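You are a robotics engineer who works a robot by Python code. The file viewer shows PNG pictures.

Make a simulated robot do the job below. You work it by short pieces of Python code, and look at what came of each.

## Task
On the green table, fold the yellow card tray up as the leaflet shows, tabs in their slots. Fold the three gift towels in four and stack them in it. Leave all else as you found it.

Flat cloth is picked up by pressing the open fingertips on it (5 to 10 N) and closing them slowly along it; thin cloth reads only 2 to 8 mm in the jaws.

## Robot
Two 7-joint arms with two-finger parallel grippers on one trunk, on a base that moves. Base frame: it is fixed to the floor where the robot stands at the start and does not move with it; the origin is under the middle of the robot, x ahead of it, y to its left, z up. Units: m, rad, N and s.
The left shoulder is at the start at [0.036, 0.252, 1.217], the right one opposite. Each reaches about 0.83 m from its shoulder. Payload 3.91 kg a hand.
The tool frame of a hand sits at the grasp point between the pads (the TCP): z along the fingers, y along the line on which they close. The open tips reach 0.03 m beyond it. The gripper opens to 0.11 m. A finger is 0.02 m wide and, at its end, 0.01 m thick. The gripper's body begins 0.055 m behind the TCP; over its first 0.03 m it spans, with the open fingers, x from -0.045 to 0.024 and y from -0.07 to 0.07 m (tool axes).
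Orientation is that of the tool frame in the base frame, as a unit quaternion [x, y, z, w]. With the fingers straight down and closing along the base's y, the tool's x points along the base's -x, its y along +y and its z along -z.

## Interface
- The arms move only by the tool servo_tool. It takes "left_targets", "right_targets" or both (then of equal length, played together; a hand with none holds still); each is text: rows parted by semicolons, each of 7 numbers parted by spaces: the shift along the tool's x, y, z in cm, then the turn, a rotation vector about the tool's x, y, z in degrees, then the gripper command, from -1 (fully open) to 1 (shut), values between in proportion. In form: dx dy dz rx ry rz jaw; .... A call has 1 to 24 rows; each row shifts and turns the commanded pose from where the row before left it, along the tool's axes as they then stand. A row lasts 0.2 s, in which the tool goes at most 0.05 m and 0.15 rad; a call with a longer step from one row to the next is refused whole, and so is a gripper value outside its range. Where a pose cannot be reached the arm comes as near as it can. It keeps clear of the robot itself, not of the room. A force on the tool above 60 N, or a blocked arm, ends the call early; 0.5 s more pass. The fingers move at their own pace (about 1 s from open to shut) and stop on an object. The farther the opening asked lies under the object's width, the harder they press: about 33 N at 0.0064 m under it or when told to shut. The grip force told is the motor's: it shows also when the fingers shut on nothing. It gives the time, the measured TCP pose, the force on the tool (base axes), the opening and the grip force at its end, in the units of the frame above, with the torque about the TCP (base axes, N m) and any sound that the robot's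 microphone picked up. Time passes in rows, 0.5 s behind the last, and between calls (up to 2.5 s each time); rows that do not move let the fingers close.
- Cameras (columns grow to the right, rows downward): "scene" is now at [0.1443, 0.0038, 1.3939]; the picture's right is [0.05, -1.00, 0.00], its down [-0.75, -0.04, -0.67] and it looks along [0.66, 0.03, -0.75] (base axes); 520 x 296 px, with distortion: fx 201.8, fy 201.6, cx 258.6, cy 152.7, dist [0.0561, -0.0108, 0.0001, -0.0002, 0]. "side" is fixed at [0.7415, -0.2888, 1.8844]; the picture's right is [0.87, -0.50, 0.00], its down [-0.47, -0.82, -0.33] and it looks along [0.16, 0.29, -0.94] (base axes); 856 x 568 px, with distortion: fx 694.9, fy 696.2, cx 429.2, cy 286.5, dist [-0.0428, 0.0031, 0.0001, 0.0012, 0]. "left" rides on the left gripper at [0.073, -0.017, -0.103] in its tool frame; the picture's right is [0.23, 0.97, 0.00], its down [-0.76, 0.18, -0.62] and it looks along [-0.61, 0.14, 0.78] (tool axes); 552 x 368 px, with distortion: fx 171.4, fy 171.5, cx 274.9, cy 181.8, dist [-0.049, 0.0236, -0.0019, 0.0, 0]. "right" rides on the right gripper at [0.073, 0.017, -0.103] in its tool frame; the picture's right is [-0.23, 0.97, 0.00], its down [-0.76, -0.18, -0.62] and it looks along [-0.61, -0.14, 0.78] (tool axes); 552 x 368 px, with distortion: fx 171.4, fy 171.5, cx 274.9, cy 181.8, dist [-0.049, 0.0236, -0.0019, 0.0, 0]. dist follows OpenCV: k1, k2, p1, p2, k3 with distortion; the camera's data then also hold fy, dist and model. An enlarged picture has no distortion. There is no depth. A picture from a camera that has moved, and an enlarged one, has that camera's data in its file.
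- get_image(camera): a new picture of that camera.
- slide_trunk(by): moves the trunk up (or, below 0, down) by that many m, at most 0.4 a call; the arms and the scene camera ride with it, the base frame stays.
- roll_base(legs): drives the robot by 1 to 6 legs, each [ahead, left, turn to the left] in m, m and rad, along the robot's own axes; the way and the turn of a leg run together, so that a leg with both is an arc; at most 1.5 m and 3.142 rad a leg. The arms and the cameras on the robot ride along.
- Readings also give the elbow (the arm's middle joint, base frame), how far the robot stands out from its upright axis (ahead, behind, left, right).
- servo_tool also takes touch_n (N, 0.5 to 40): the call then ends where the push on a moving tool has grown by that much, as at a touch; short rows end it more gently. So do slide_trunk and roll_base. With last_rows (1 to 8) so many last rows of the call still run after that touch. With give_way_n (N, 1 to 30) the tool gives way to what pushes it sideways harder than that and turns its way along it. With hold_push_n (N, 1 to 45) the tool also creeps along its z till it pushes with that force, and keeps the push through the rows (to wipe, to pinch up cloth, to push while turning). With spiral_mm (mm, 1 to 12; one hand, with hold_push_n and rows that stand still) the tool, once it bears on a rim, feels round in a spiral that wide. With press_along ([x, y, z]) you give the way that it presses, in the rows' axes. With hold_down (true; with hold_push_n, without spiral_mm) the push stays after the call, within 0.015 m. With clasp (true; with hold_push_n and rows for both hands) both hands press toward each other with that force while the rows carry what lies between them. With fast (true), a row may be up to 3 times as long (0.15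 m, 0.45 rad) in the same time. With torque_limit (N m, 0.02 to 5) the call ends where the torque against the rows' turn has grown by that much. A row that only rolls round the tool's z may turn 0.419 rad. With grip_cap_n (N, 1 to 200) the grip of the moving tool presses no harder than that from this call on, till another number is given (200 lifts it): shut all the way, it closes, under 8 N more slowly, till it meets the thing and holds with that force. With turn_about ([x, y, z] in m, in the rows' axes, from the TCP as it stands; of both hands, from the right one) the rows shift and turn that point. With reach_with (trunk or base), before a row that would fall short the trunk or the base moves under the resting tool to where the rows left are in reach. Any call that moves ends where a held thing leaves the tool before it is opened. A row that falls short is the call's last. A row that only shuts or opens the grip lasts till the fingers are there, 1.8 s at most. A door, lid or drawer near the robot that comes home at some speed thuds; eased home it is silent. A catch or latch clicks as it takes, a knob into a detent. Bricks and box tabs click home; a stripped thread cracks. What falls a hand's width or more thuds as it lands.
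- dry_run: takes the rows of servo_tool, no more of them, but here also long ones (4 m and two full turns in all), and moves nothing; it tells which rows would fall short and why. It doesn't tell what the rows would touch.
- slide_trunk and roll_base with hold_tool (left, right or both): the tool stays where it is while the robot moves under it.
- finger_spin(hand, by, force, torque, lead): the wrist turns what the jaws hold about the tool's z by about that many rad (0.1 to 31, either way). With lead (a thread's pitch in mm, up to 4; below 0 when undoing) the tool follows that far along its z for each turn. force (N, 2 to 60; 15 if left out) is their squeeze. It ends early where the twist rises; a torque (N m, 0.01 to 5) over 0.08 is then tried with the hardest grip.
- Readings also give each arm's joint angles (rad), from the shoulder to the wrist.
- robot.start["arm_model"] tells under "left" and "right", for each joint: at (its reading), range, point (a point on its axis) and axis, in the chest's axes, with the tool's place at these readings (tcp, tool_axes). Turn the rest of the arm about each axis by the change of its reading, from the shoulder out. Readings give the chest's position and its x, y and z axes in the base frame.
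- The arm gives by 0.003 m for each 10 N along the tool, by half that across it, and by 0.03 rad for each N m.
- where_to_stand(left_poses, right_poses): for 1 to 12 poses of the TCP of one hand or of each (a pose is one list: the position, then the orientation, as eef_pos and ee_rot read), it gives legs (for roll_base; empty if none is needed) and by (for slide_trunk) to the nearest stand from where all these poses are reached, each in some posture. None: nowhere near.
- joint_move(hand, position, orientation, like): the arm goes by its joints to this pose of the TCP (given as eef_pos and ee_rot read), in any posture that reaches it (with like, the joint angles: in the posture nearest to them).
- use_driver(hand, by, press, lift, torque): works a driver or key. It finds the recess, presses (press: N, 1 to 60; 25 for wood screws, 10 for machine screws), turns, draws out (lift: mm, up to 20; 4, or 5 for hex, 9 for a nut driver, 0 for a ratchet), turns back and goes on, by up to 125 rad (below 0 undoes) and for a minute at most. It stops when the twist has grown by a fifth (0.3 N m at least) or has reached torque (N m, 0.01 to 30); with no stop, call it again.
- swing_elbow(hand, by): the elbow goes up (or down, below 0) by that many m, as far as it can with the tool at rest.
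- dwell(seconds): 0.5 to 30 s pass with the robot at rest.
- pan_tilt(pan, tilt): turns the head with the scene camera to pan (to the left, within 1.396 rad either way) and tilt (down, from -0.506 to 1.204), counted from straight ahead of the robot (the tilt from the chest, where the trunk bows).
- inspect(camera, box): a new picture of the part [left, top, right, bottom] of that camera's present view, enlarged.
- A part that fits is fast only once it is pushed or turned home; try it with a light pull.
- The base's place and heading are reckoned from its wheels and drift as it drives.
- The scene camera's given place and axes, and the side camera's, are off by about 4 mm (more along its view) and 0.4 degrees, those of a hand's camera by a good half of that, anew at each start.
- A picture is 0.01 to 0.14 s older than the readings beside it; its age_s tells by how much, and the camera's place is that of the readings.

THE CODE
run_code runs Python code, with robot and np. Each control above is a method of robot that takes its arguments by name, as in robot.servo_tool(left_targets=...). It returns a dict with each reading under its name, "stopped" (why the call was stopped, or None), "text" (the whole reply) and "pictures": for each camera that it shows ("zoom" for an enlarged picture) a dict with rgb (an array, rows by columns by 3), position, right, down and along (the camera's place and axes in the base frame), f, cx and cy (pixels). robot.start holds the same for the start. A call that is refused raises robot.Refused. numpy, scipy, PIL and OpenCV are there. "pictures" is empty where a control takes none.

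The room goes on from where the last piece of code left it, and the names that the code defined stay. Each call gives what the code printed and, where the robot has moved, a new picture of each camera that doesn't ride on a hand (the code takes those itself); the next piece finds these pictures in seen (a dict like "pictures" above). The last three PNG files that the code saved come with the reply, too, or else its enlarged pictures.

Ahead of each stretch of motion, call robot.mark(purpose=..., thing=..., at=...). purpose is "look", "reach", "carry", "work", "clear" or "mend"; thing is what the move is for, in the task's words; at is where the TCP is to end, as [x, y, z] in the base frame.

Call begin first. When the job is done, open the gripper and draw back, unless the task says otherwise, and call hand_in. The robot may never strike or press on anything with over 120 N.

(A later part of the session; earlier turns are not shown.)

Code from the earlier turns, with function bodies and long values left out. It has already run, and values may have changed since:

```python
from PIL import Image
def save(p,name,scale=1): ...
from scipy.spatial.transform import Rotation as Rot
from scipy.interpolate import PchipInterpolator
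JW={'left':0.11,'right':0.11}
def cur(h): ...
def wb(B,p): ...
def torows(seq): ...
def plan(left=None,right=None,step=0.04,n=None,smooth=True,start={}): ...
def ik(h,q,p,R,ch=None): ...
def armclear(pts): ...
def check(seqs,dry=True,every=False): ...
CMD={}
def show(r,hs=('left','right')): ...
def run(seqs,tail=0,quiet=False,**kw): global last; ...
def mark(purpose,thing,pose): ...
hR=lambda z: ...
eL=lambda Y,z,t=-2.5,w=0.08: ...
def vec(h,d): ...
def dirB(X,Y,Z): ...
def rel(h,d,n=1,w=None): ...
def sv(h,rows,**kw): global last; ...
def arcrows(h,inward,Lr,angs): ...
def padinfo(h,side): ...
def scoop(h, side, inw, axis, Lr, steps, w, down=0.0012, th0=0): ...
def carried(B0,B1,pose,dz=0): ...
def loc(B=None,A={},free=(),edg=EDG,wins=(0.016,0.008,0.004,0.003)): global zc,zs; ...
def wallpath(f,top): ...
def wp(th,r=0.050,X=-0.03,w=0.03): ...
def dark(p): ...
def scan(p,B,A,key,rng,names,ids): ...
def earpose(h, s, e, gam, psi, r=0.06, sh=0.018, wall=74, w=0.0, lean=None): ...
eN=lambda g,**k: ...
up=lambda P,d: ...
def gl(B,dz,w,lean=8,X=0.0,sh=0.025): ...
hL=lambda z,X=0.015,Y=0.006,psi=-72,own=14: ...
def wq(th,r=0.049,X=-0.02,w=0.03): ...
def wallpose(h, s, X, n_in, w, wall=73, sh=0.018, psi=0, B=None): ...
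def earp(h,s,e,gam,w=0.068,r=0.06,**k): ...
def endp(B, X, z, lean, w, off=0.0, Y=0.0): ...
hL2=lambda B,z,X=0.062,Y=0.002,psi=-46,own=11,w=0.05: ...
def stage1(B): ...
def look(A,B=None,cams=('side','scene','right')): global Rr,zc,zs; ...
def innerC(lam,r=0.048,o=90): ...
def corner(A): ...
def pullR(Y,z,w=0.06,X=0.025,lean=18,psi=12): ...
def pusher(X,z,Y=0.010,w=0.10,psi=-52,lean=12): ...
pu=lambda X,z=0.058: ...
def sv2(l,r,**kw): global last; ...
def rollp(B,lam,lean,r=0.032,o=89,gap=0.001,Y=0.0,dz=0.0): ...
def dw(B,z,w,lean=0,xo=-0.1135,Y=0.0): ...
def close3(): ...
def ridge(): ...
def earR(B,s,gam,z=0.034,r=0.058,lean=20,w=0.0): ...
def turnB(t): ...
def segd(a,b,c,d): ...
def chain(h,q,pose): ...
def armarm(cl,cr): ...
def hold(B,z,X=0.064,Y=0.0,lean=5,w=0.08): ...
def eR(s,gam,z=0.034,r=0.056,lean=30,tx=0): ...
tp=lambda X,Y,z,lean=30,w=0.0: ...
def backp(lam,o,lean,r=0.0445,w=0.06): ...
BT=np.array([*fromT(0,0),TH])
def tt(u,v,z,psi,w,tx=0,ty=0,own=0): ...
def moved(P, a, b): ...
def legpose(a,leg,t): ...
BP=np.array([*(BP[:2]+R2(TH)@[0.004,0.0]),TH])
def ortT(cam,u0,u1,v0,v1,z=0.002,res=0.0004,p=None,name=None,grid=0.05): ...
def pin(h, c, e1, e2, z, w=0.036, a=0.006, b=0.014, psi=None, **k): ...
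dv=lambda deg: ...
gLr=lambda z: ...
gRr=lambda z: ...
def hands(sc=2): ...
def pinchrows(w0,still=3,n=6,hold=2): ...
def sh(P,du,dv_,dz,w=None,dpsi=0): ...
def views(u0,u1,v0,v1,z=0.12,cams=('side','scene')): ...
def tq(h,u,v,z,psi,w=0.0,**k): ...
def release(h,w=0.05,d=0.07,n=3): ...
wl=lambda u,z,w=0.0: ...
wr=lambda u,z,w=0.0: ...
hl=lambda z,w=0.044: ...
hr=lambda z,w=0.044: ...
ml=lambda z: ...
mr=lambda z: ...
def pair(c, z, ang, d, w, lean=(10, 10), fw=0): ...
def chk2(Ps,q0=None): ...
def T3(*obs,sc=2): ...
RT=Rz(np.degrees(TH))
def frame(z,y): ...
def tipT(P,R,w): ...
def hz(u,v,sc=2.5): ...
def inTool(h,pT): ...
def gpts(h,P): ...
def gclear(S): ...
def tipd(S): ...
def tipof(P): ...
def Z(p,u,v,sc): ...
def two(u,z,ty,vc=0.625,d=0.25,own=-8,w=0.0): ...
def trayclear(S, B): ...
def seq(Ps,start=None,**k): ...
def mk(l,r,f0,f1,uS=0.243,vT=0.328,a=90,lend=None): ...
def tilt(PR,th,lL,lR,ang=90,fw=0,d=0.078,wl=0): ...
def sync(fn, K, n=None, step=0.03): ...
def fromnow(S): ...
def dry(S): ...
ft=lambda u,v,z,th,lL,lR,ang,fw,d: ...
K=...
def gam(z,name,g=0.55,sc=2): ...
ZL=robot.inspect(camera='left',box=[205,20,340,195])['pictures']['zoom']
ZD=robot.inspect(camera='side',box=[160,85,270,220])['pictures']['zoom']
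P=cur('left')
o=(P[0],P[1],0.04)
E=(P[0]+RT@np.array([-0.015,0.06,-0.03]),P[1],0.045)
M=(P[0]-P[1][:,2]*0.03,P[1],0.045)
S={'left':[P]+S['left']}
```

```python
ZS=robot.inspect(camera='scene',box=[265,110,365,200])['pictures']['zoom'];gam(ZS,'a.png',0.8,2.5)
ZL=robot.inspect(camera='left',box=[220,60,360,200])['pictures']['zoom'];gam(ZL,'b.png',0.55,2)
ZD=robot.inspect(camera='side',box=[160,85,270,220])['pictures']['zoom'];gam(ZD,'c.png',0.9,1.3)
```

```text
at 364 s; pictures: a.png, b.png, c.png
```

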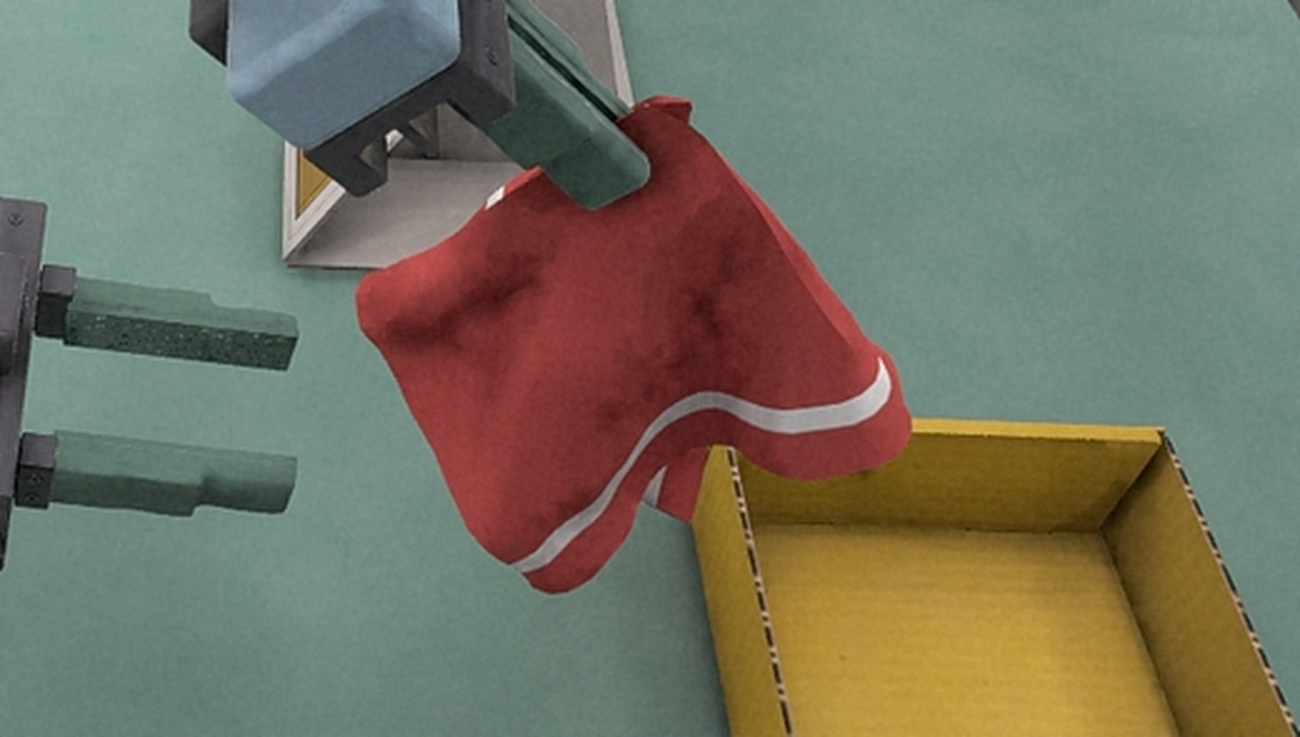

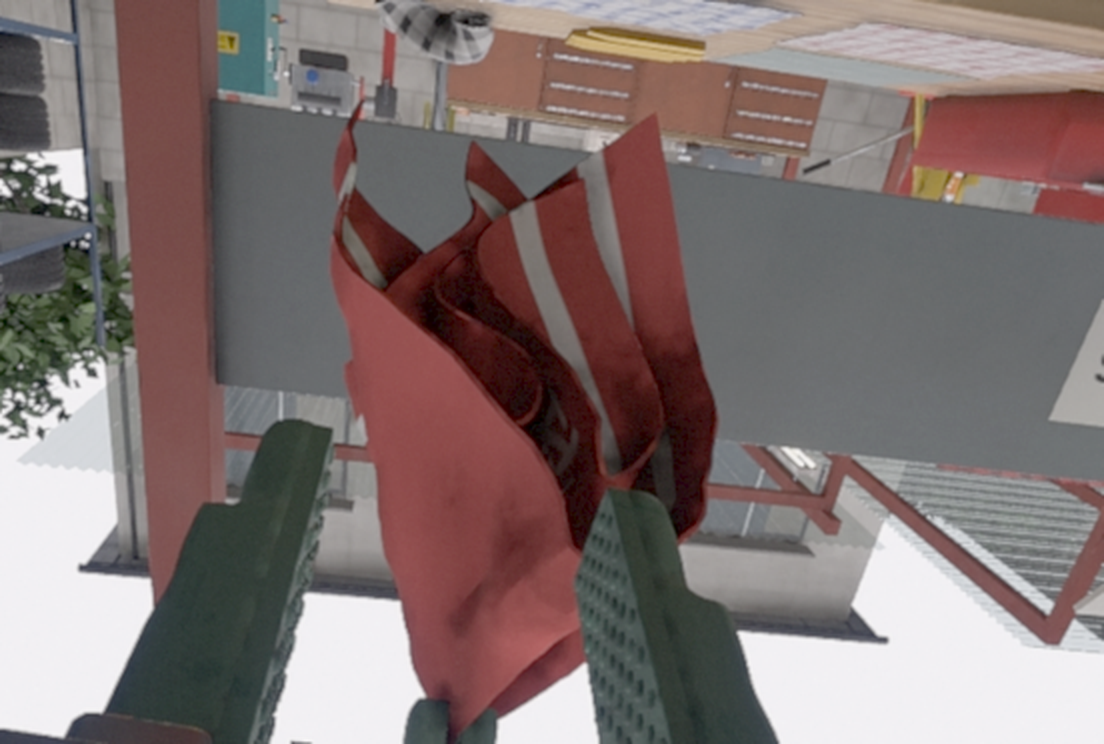

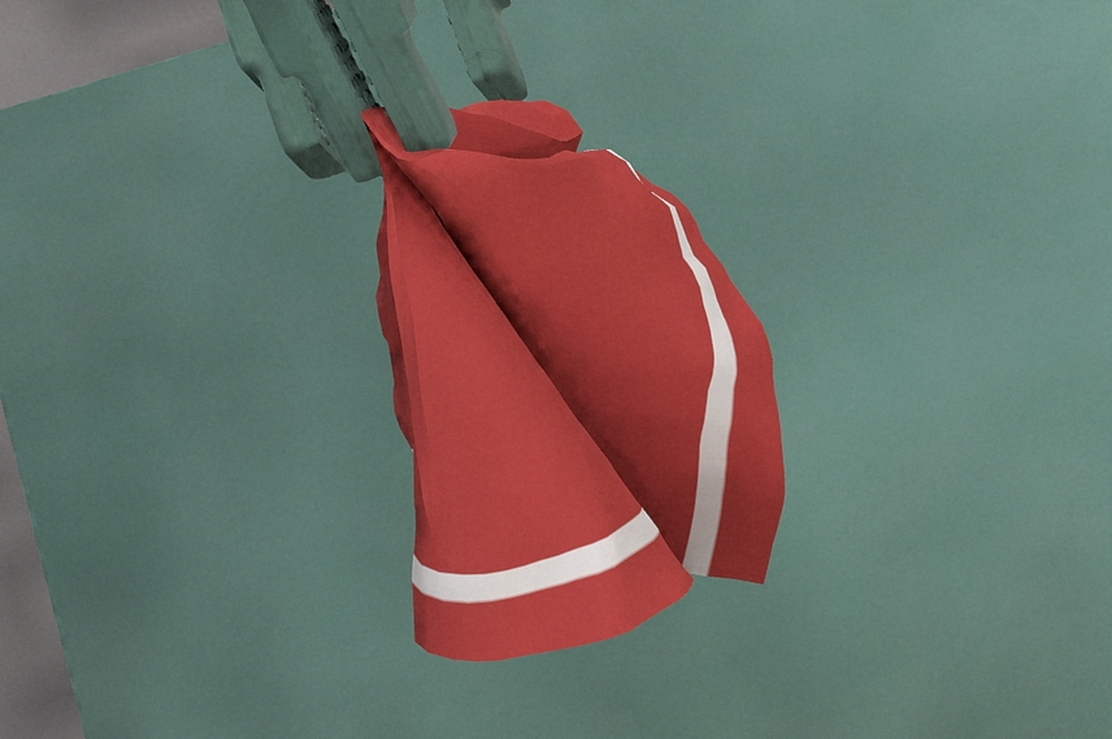

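```python
for nm,a,b in(('tip',(557,594),(362,100)),('tip2',(535,588),(362,100)),('tip3',(585,582),(362,100)),('stripe',(515,567),(349,180)),('open edge',(465,530),(333,250)),('open edge2',(385,360),(540,460)),('stripe edge',(635,505),(420,252))):
    print(nm,T3(Z(ZS,*a,2.5),(ZL,*b)))
ZS2=robot.inspect(camera='scene',box=[288,160,322,190])['pictures']['zoom'];gam(ZS2,'a.png',0.7,2)
ZL2=robot.inspect(camera='left',box=[225,70,280,125])['pictures']['zoom'];gam(ZL2,'b.png',0.55,2)
```

```text
tip (array([0.1479, 0.5046, 0.1335]), [0.0003, 0.0003])
tip2 (array([0.1489, 0.5118, 0.1338]), [0.0009, 0.0009])
tip3 (array([0.1493, 0.4957, 0.1348]), [0.0027, 0.0027])
stripe (array([0.1472, 0.5206, 0.1485]), [0.0004, 0.0004])
open edge (array([0.1482, 0.5383, 0.162 ]), [0.003, 0.003])
open edge2 (array([0.1928, 0.5644, 0.1925]), [0.0025, 0.0025])
stripe edge (array([0.1629, 0.4834, 0.165 ]), [0.0004, 0.0004])
at 364 s; pictures: a.png, b.png
```

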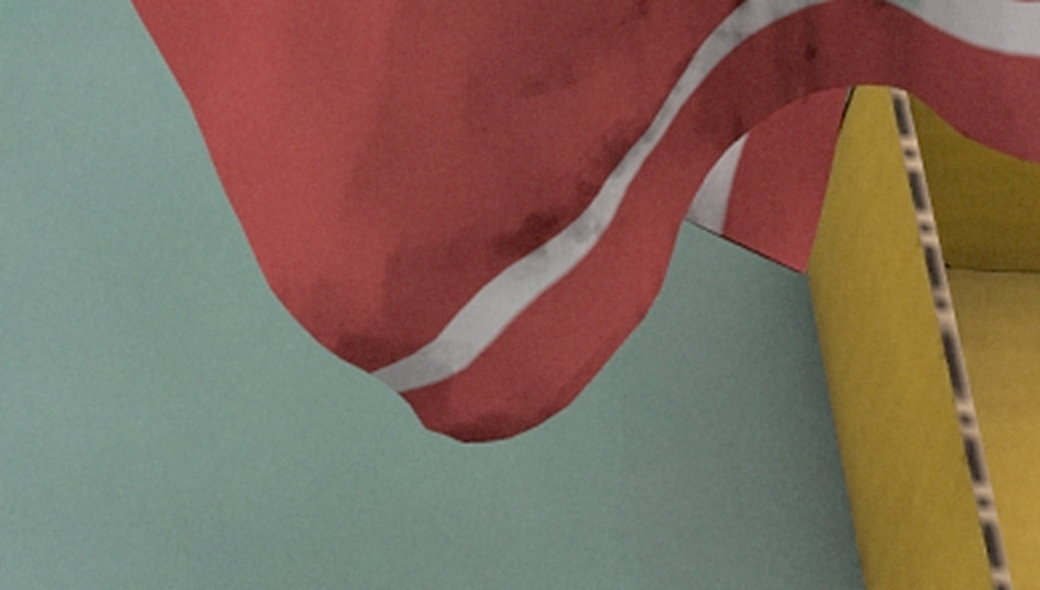

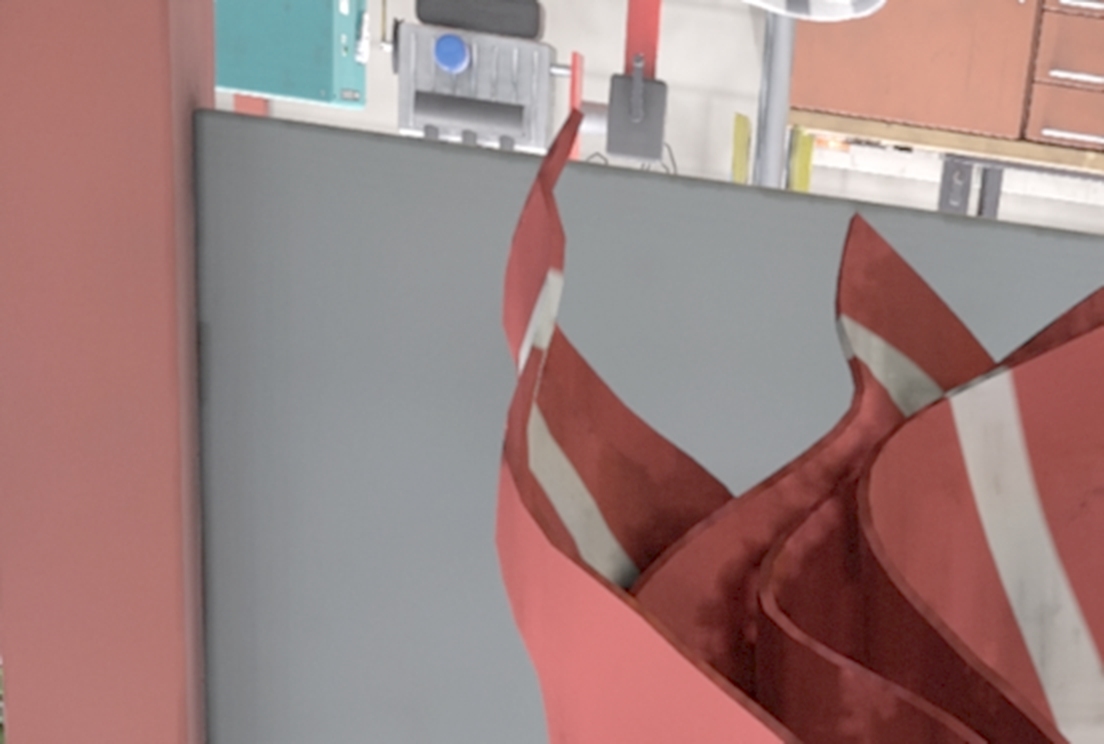

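```python
Rg=pair((0,0),0,90,0.08,0,(92,0),0)['left'][1]
G=tipT((0.148,0.495,0.148),Rg,0.024);G0=tipT((0.148,0.55,0.149),Rg,0.028)
S=plan(left=[G0,G],n=6);gclear(S)
if dry(S):
    mark('mend','red gift towel',G)
    last=robot.servo_tool(left_targets=';'.join(torows(S['left'])+['0 0 0 0 0 0 1']));JW['left']=0;CMD['left']=(G[0],G[1],0);show(last)
    ZS=robot.inspect(camera='scene',box=[265,110,365,200])['pictures']['zoom'];gam(ZS,'a.png',0.8,2.5)
    ZL=robot.inspect(camera='left',box=[220,90,360,220])['pictures']['zoom'];gam(ZL,'b.png',0.55,2)
```

```text
hand-hand min 0.097 at 0; lowest body 0.047
every row is in reach
left pos [0.6839, 0.3502, 0.9465] tipB [-25.3 172.4 147.4] F [0.2, 0.3, -0.2] Fb [0.1 0.3] T [-0.06, -0.02, -0.05] open 0.0019 33.1 q [ 0.81  0.22 -0.81  1.44 -1.09  0.84  1.65] pillar 0.959
right pos [0.7244, 0.349, 1.1061] tipB [ 17.1 186.7 284.7] F [-0.2, 0.0, -1.1] Fb [-0.2 -0. ] T [-0.08, -0.09, -0.02] open 0.0036 33.2 q [ 2.3  -0.08 -2.12  1.33  1.82 -1.86 -0.35] pillar 0.456
  >> left joints allow a turn about the tool's z of: [4.712, -2.618]
at 367 s; pictures: scene, side, a.png, b.png
```

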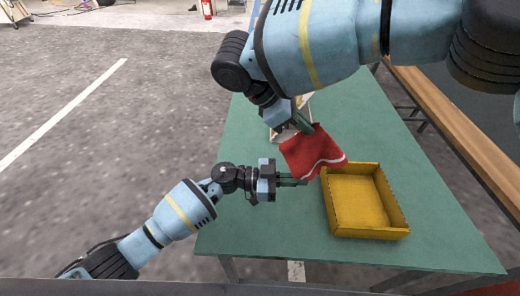

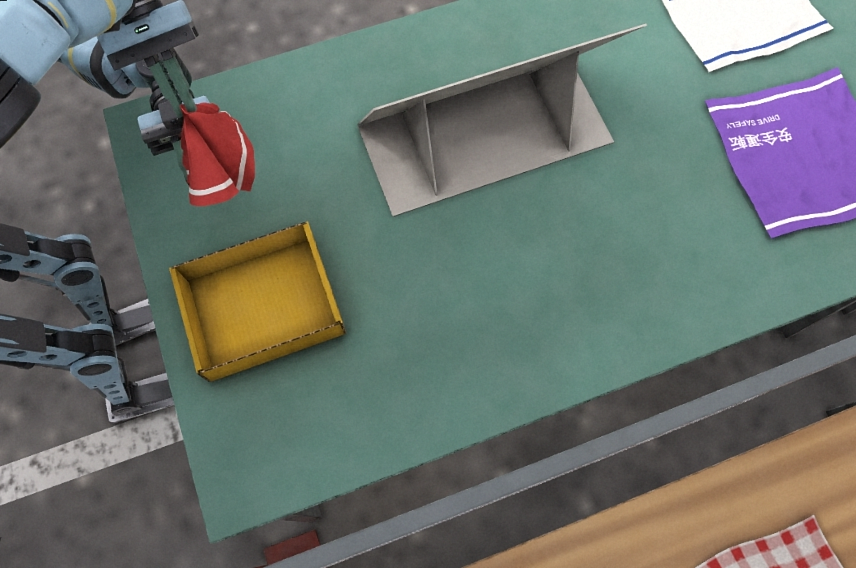

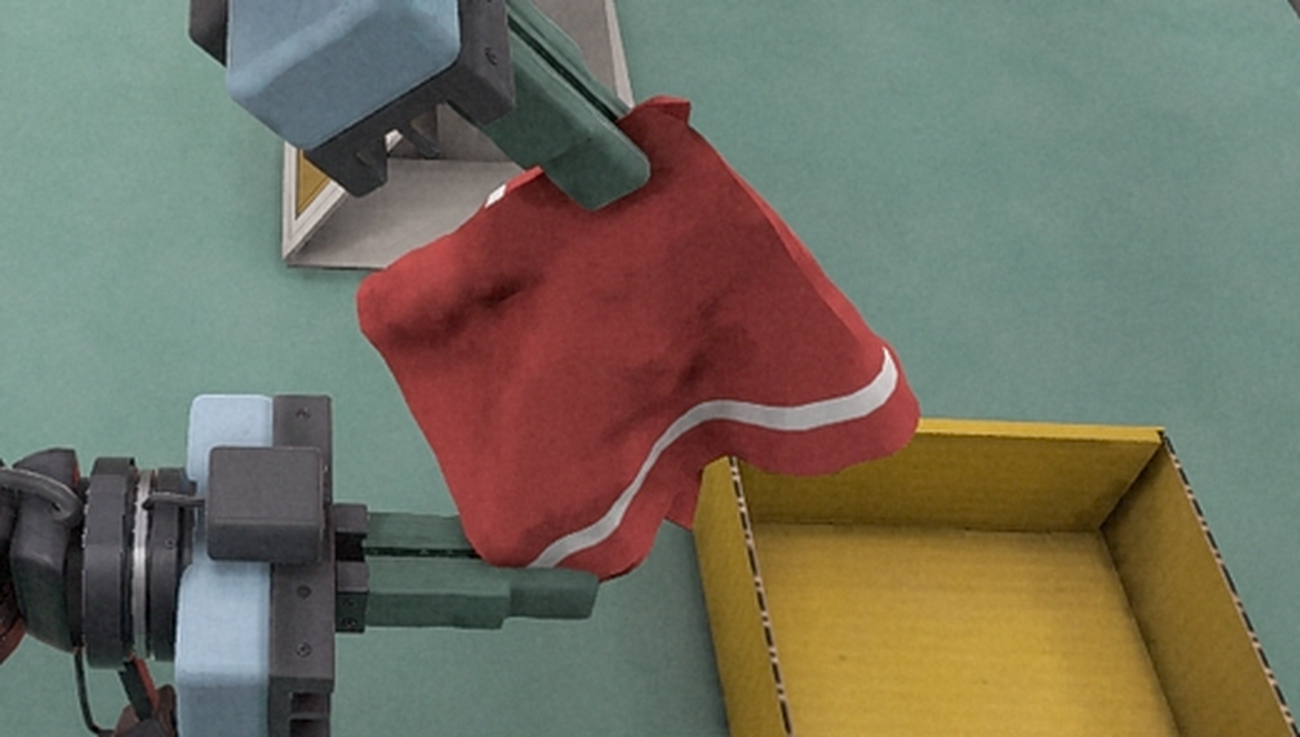

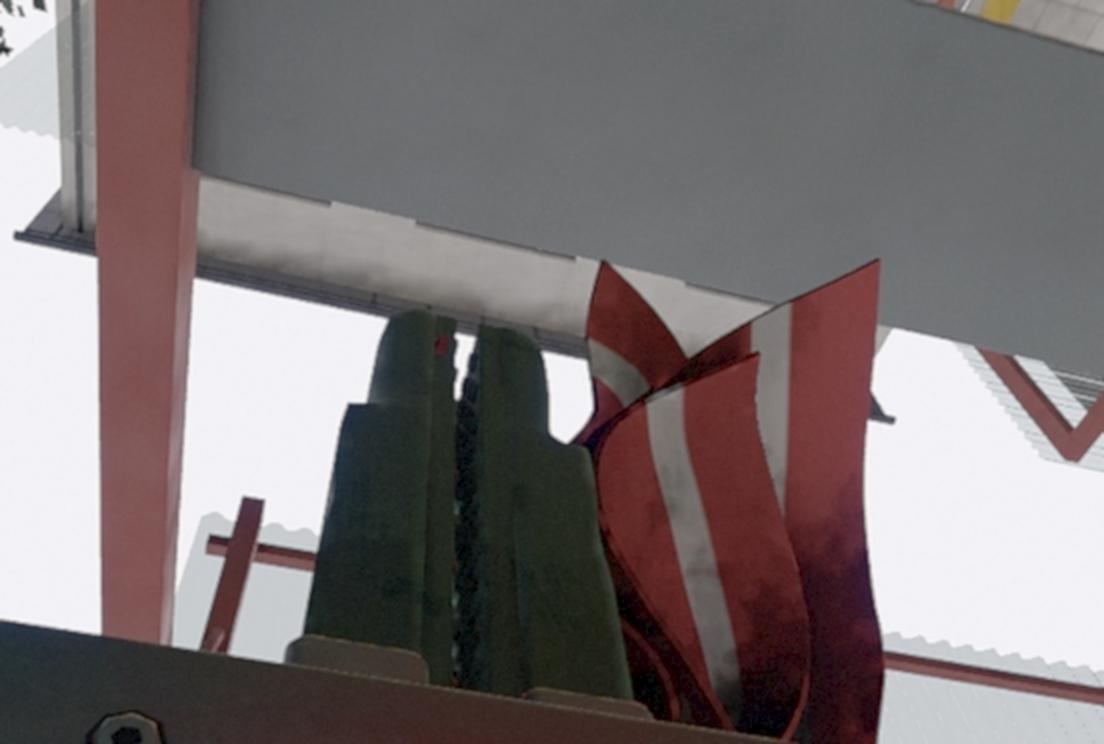

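```python
def lp(h,u,v,z,lean,fw=0,ang=90,w=0):
    return tipT((u,v,z),pair((0,0),0,ang,0.08,0,(lean,lean),fw)[h][1],w)
La=[lp('left',0.15,0.57,0.185,88),lp('left',0.165,0.635,0.27,72,-8),lp('left',0.18,0.655,0.335,55,-18)]
Ra=[lp('right',0.19,0.51,0.283,-25,-6),lp('right',0.195,0.525,0.275,0,-6),lp('right',0.2,0.535,0.27,18,-6)]
S=plan(left=La,right=Ra,n=10);gclear(S);print(tipd(S))
LH=tq('left',0.22,0.65,0.435,250,ty=-45)
R2_=tq('right',0.20,0.45,0.22,-90,0.035,own=-70)
o=(Ra[-1][0],Ra[-1][1],0.035)
Rb=[(o[0]-o[1][:,2]*0.04,o[1],0.04),tq('right',0.195,0.47,0.30,30,0.04,tx=30),tq('right',0.195,0.45,0.27,-35,0.04,tx=45),R2_]
S2=plan(left=[tq('left',0.205,0.66,0.40,258,ty=-35,tx=-22),LH,LH,LH],right=Rb,start={'left':La[-1],'right':o},n=26);gclear(S2)
q=chk2([{h:S[h][i] for h in S} for i in(3,6,10)]+[{h:S2[h][i] for h in S} for i in range(2,27,4)])
dry({h:S[h]+S2[h][1:] for h in S})
```

```text
hand-hand min 0.092 at 8; lowest body 0.047
[0.144 0.134 0.127 0.121 0.115 0.113 0.115 0.119 0.124 0.131 0.138]
hand-hand min 0.099 at 0; lowest body 0.204
err 0.0000 0.0000 ext 0.476 0.509 armarm 0.217 pillar 0.387 [ 0.86  0.47 -0.78  1.66 -1.09  0.86  1.85] [ 2.33  0.13 -2.01  1.5   1.83 -1.66 -0.33]
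err 0.0000 0.0001 ext 0.437 0.486 armarm 0.214 pillar 0.326 [ 1.1   0.68 -0.83  1.84 -1.2   0.9   2.13] [ 2.3   0.32 -1.92  1.61  1.84 -1.44 -0.35]
err 0.0000 0.0000 ext 0.414 0.465 armarm 0.236 pillar 0.252 [ 1.47  0.75 -0.95  1.93 -1.43  1.03  2.44] [ 2.17  0.55 -1.8   1.71  1.87 -1.14 -0.48]
err 0.0000 0.0000 ext 0.408 0.466 armarm 0.254 pillar 0.234 [ 1.54  0.75 -0.98  1.96 -1.52  1.07  2.53] [ 2.22  0.61 -1.77  1.71  1.96 -1.22 -0.41]
err 0.0001 0.0001 ext 0.400 0.470 armarm 0.285 pillar 0.207 [ 1.68  0.71 -1.04  1.99 -1.66  1.18  2.68] [ 2.21  0.71 -1.8   1.69  2.08 -1.19 -0.05]
err 0.0001 0.0001 ext 0.398 0.470 armarm 0.306 pillar 0.186 [ 1.81  0.65 -1.11  2.   -1.78  1.32  2.79] [ 2.2   0.79 -1.84  1.69  2.19 -1.12  0.33]
err 0.0001 0.0001 ext 0.400 0.473 armarm 0.324 pillar 0.171 [ 1.92  0.58 -1.17  1.99 -1.87  1.46  2.86] [ 2.17  0.84 -1.89  1.67  2.32 -1.06  0.69]
err 0.0000 0.0001 ext 0.411 0.467 armarm 0.339 pillar 0.157 [ 2.01  0.5  -1.23  1.94 -1.92  1.57  2.82] [ 2.15  0.9  -1.95  1.7   2.42 -0.93  1.06]
err 0.0000 0.0001 ext 0.424 0.487 armarm 0.364 pillar 0.152 [ 2.1   0.42 -1.29  1.89 -1.95  1.65  2.73] [ 2.01  0.93 -1.94  1.61  2.7  -0.93  1.22]
err 0.0000 0.0002 ext 0.430 0.497 armarm 0.393 pillar 0.145 [ 2.16  0.36 -1.36  1.86 -2.    1.71  2.64] [ 1.72  0.96 -1.75  1.56  2.84 -0.9   1.47]
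every row is in reach
at 367 s; pictures: scene, side
```

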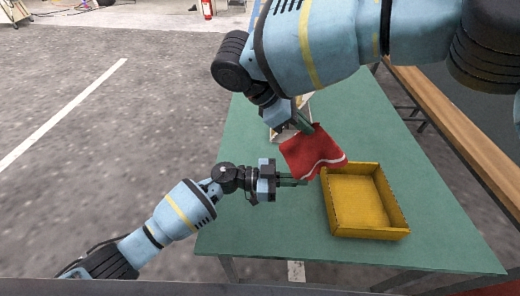

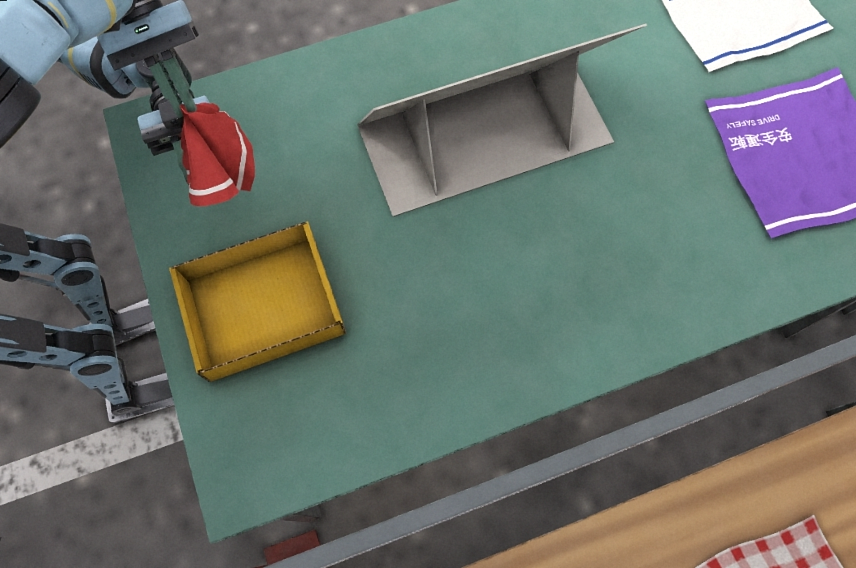

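```python
Rb=[(o[0]-o[1][:,2]*0.04,o[1],0.04),tq('right',0.195,0.465,0.285,40,0.04,tx=28),tq('right',0.195,0.45,0.255,0,0.04,tx=38)]
S2=plan(left=[tq('left',0.205,0.66,0.40,258,ty=-35,tx=-22),LH],right=Rb,start={'left':La[-1],'right':o},n=13);gclear(S2)
SS={h:S[h]+S2[h] for h in S}
if dry(SS):
    mark('mend','red gift towel',LH);run(SS)
```

```text
hand-hand min 0.099 at 0; lowest body 0.276
every row is in reach
left pos [0.7554, 0.4646, 1.2576] tipB [ 48.1 326.8 436.3] F [-0.3, 0.0, -0.9] Fb [-0.3 -0. ] T [-0.04, -0.07, 0.03] open 0.0019 32.8 q [ 2.1   0.35 -1.29  1.86 -2.05  1.77  2.61] pillar 0.992
right pos [0.7154, 0.2497, 1.0759] tipB [ 22.1 126.6 252.2] F [0.1, -0.3, 0.5] Fb [ 0.1 -0.3] T [-0.04, 0.04, 0.03] open 0.0396 0.0 q [ 2.11  0.88 -1.88  1.71  2.24 -0.99  0.61] pillar 0.164
  >> left joints allow a turn about the tool's z of: [5.76, -0.524]
  >> right joints allow a turn about the tool's z of: [2.793, -3.665]
at 373 s; pictures: scene, side
```

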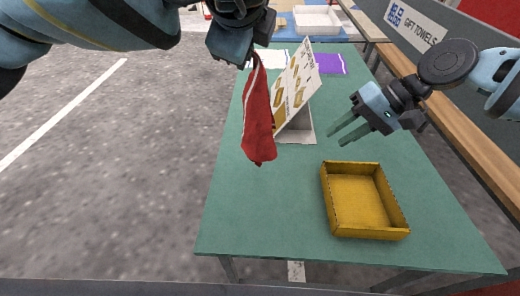

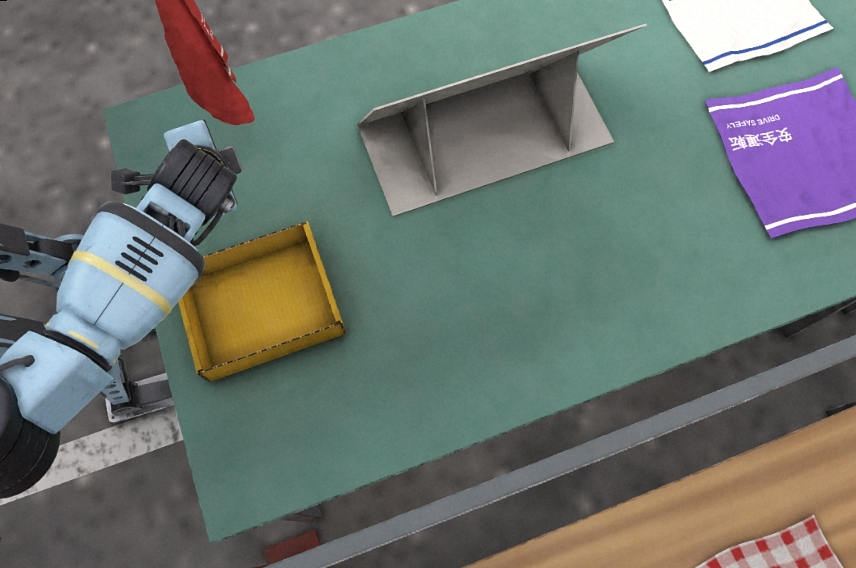

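```python
ZS=robot.inspect(camera='scene',box=[215,70,305,190])['pictures']['zoom'];gam(ZS,'a.png',0.8,2.5)
ZD=robot.inspect(camera='side',box=[130,0,280,150])['pictures']['zoom'];gam(ZD,'b.png',0.9,1.3)
pr=robot.get_image(camera='right')['pictures']['right'];save(pr,'c.png',2)
```

```text
at 373 s; pictures: a.png, b.png, c.png
```

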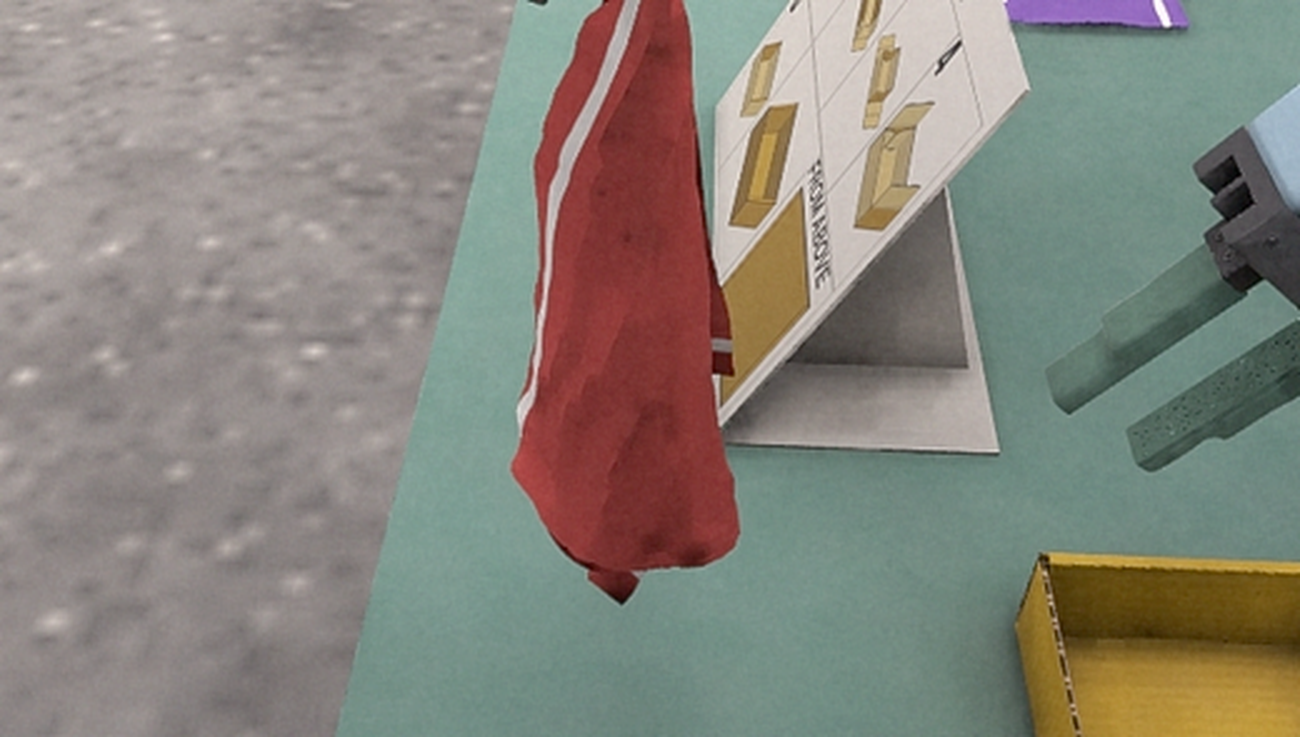

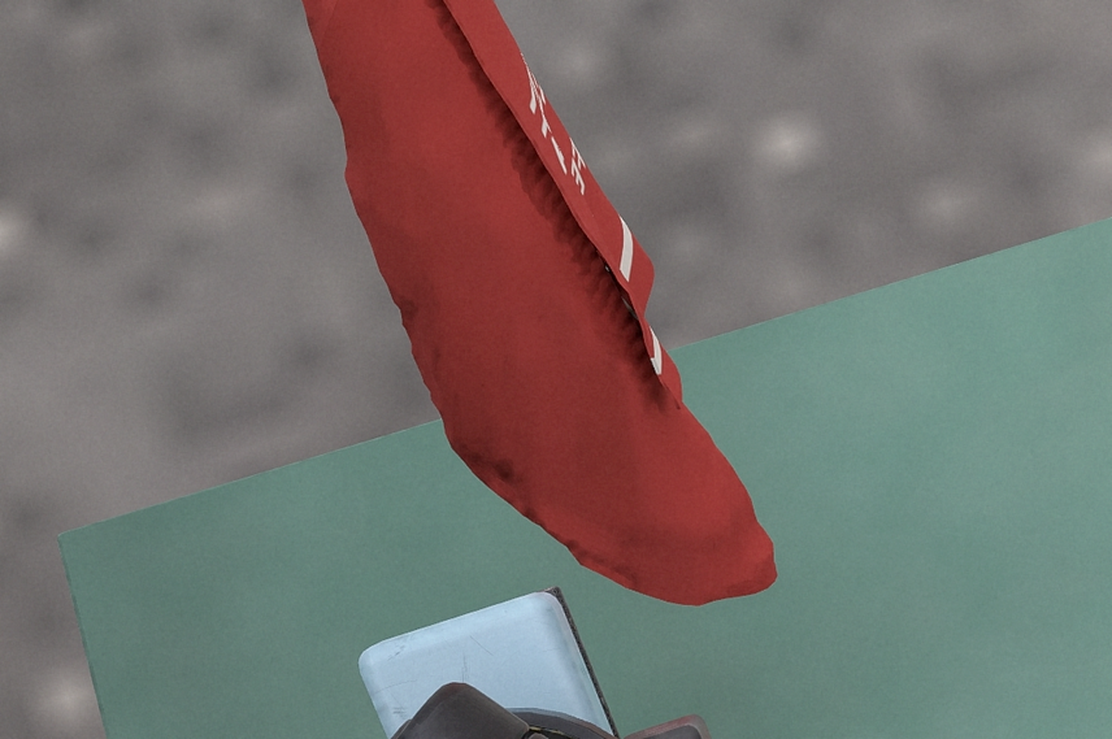

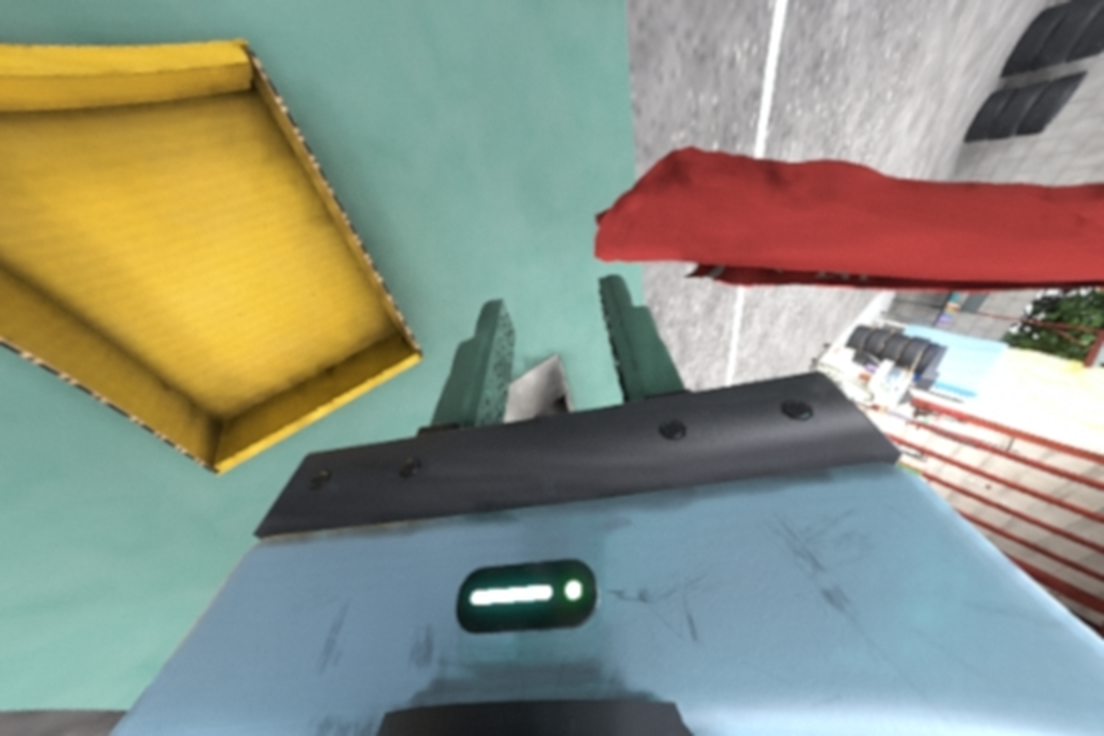

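```python
ZS=robot.inspect(camera='scene',box=[250,105,300,150])['pictures']['zoom'];gam(ZS,'a.png',0.8,2)
ZD=robot.inspect(camera='side',box=[200,35,270,110])['pictures']['zoom'];gam(ZD,'b.png',0.9,1.3)
ZR=robot.inspect(camera='right',box=[320,110,420,160])['pictures']['zoom'];gam(ZR,'c.png',0.8,2)
```

```text
at 373 s; pictures: a.png, b.png, c.png
```

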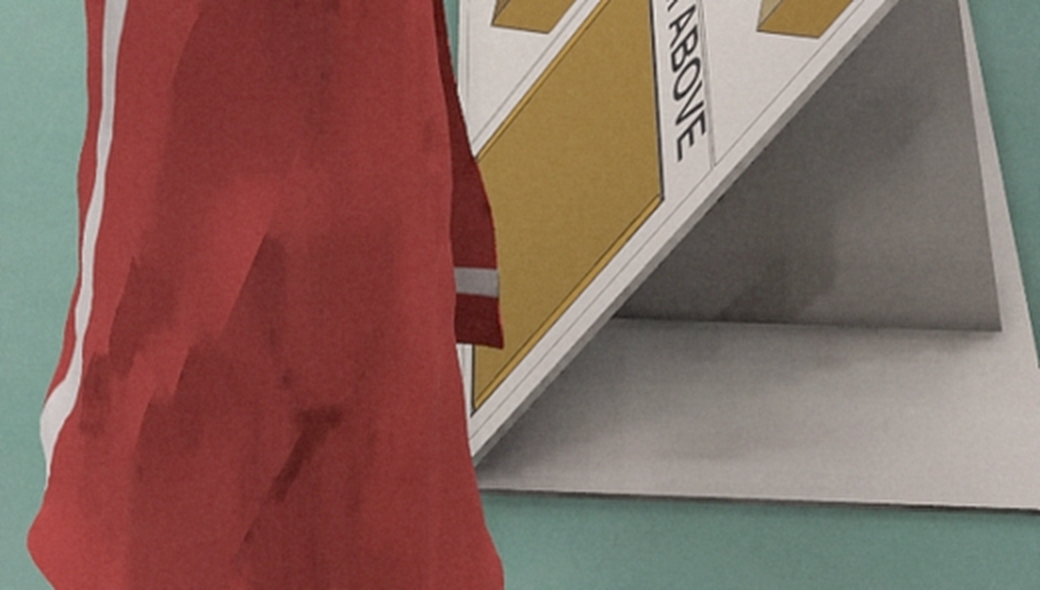

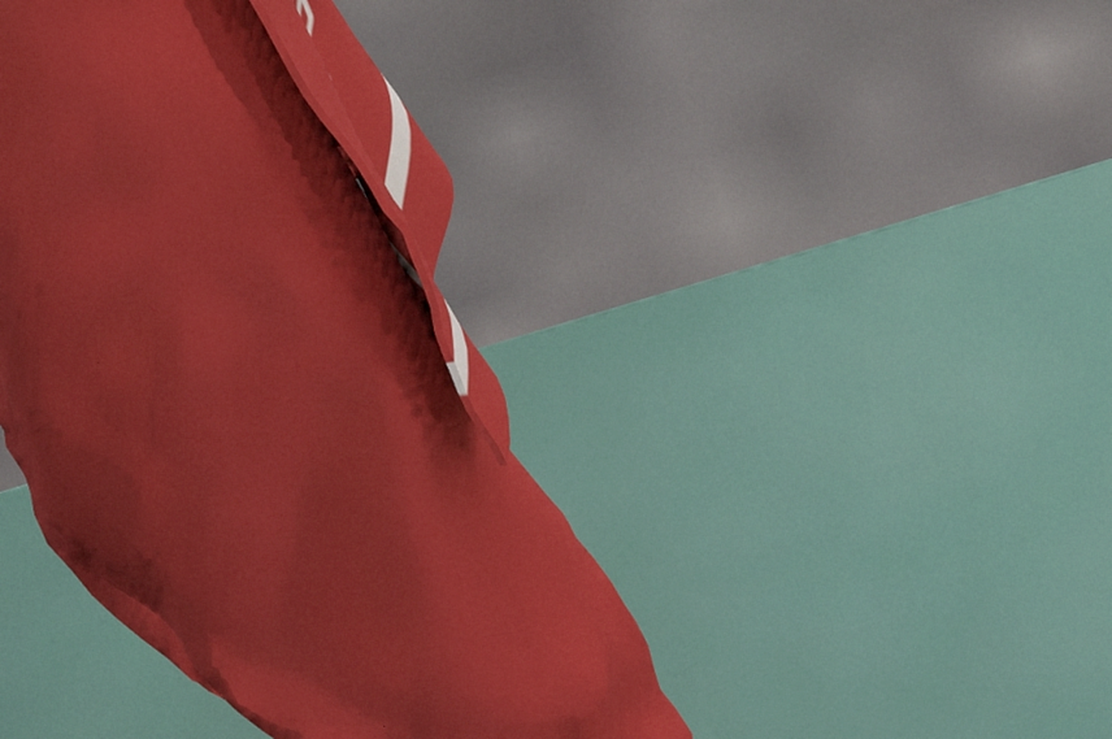

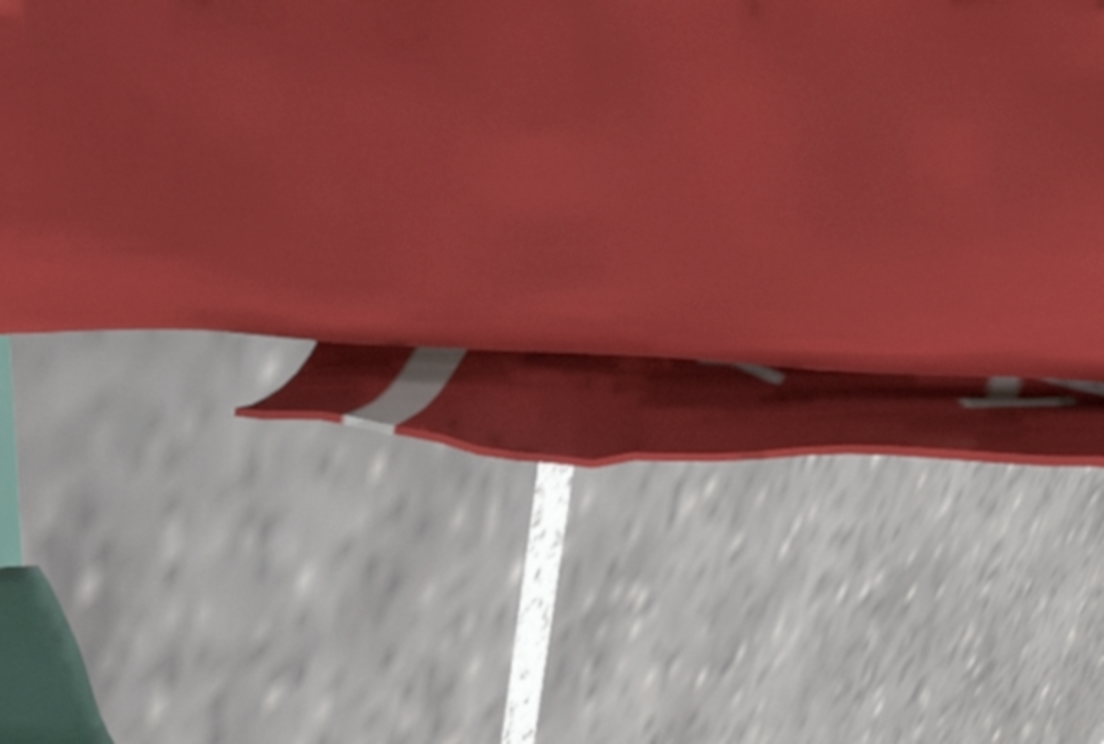

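```python
A2,e=T3((ZS,503,348),Z(ZD,504,463,1.3),(ZR,236,411));print(A2,e)
print(T3((ZS,498,283),Z(ZD,456,378,1.3),(ZR,370,426)))
print('stripe inner',T3((ZS,455,280),(ZR,440,349)))
def rayT(p,u,v,sc=2):
    o=np.array(p['position']);d=np.array(p['along'])+np.array(p['right'])*((u+.5)/sc-.5-p['cx'])/p['f']+np.array(p['down'])*((v+.5)/sc-.5-p['cy'])/p['f'];return wb(BT,o),RT.T@d
for (p,u,v) in((ZR,440,349),(ZR,315,341),(ZS,453,250),(ZS,457,350),(ZS,470,440)):
    o_,d_=rayT(p,u,v)
    if p is ZR: print('R',[(o_+d_*(vv-o_[1])/d_[1]).round(3) for vv in(0.61,0.63,0.65)])
    else: print('S',[(o_+d_*(uu-o_[0])/d_[0]).round(3) for uu in(0.20,0.215,0.23)])
```

```text
[0.2497 0.5889 0.2223] [0.0003, 0.0019, 0.0021]
(array([0.2483, 0.5909, 0.2412]), [0.0004, 0.002, 0.0022])
stripe inner (array([0.2436, 0.5999, 0.244 ]), [0.001, 0.001])
R [array([0.249, 0.61 , 0.237]), array([0.26 , 0.63 , 0.226]), array([0.271, 0.65 , 0.215])]
R [array([0.251, 0.61 , 0.218]), array([0.262, 0.63 , 0.205]), array([0.273, 0.65 , 0.192])]
S [array([0.2  , 0.602, 0.29 ]), array([0.215, 0.601, 0.277]), array([0.23 , 0.601, 0.265])]
S [array([0.2  , 0.6  , 0.266]), array([0.215, 0.6  , 0.253]), array([0.23 , 0.599, 0.239])]
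S [array([0.2  , 0.596, 0.243]), array([0.215, 0.596, 0.229]), array([0.23 , 0.595, 0.214])]
at 373 s; pictures: none, as the robot has not moved
```

```python
for nm,G0 in(('down',lp('right',0.255,0.568,0.234,84,w=0.022)),('up',tt(0.255,0.568,0.234,-90,0.022,own=-80))):
    S=plan(right=[G0],step=0.042);print(nm);check(S);gclear(S)
G0=lp('right',0.255,0.568,0.234,84,w=0.022);S=plan(right=[G0],step=0.042)
```

```text
down
right rows 14 ikerr 0.0000 pillar 0.158 q [ 1.3   0.57 -1.1   1.29  2.53 -0.97 -1.5 ] elbow [-0.01  0.2 ] 1.07 ext 0.547
every row is in reach
hand-hand min 0.181 at 6; lowest body 0.152
up
right rows 14 ikerr 0.0002 pillar 0.170 q [ 1.55  0.63 -1.5   1.32  2.84 -0.86  1.49] elbow [0.   0.18] 1.13 ext 0.543
every row is in reach
hand-hand min 0.186 at 9; lowest body 0.203
at 373 s; pictures: scene, side
```

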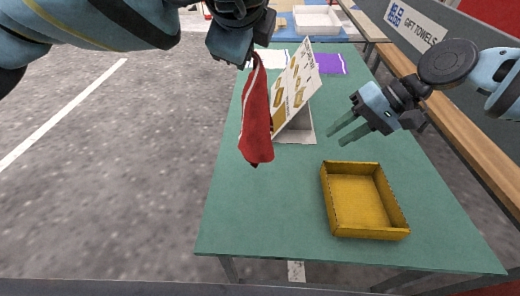

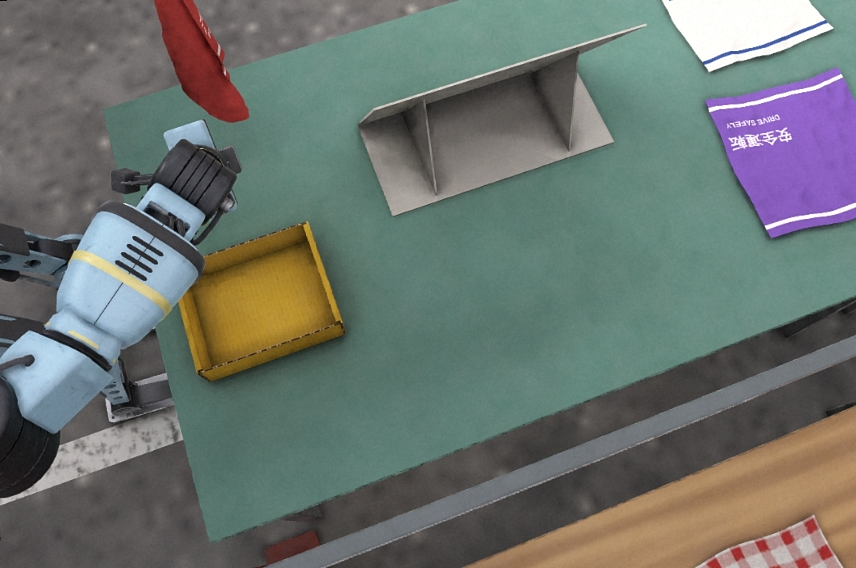

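```python
G0=lp('right',0.252,0.565,0.234,84,w=0.022);S=plan(right=[G0],step=0.042);mark('mend','red gift towel',G0);run(S)
ZR=robot.inspect(camera='right',box=[225,90,325,190])['pictures']['zoom'];gam(ZR,'a.png',0.6,2)
```

```text
right pos [0.7888, 0.344, 1.0371] tipB [ 79.3 243.  234.1] F [0.0, -0.7, -0.3] Fb [ 0.1 -0.7] T [-0.02, 0.01, 0.04] open 0.0217 0.1 q [ 1.27  0.57 -1.04  1.31  2.48 -0.98 -1.48] pillar 0.243
  >> right joints allow a turn about the tool's z of: [4.712, -1.745]
at 377 s; pictures: scene, side, a.png
```

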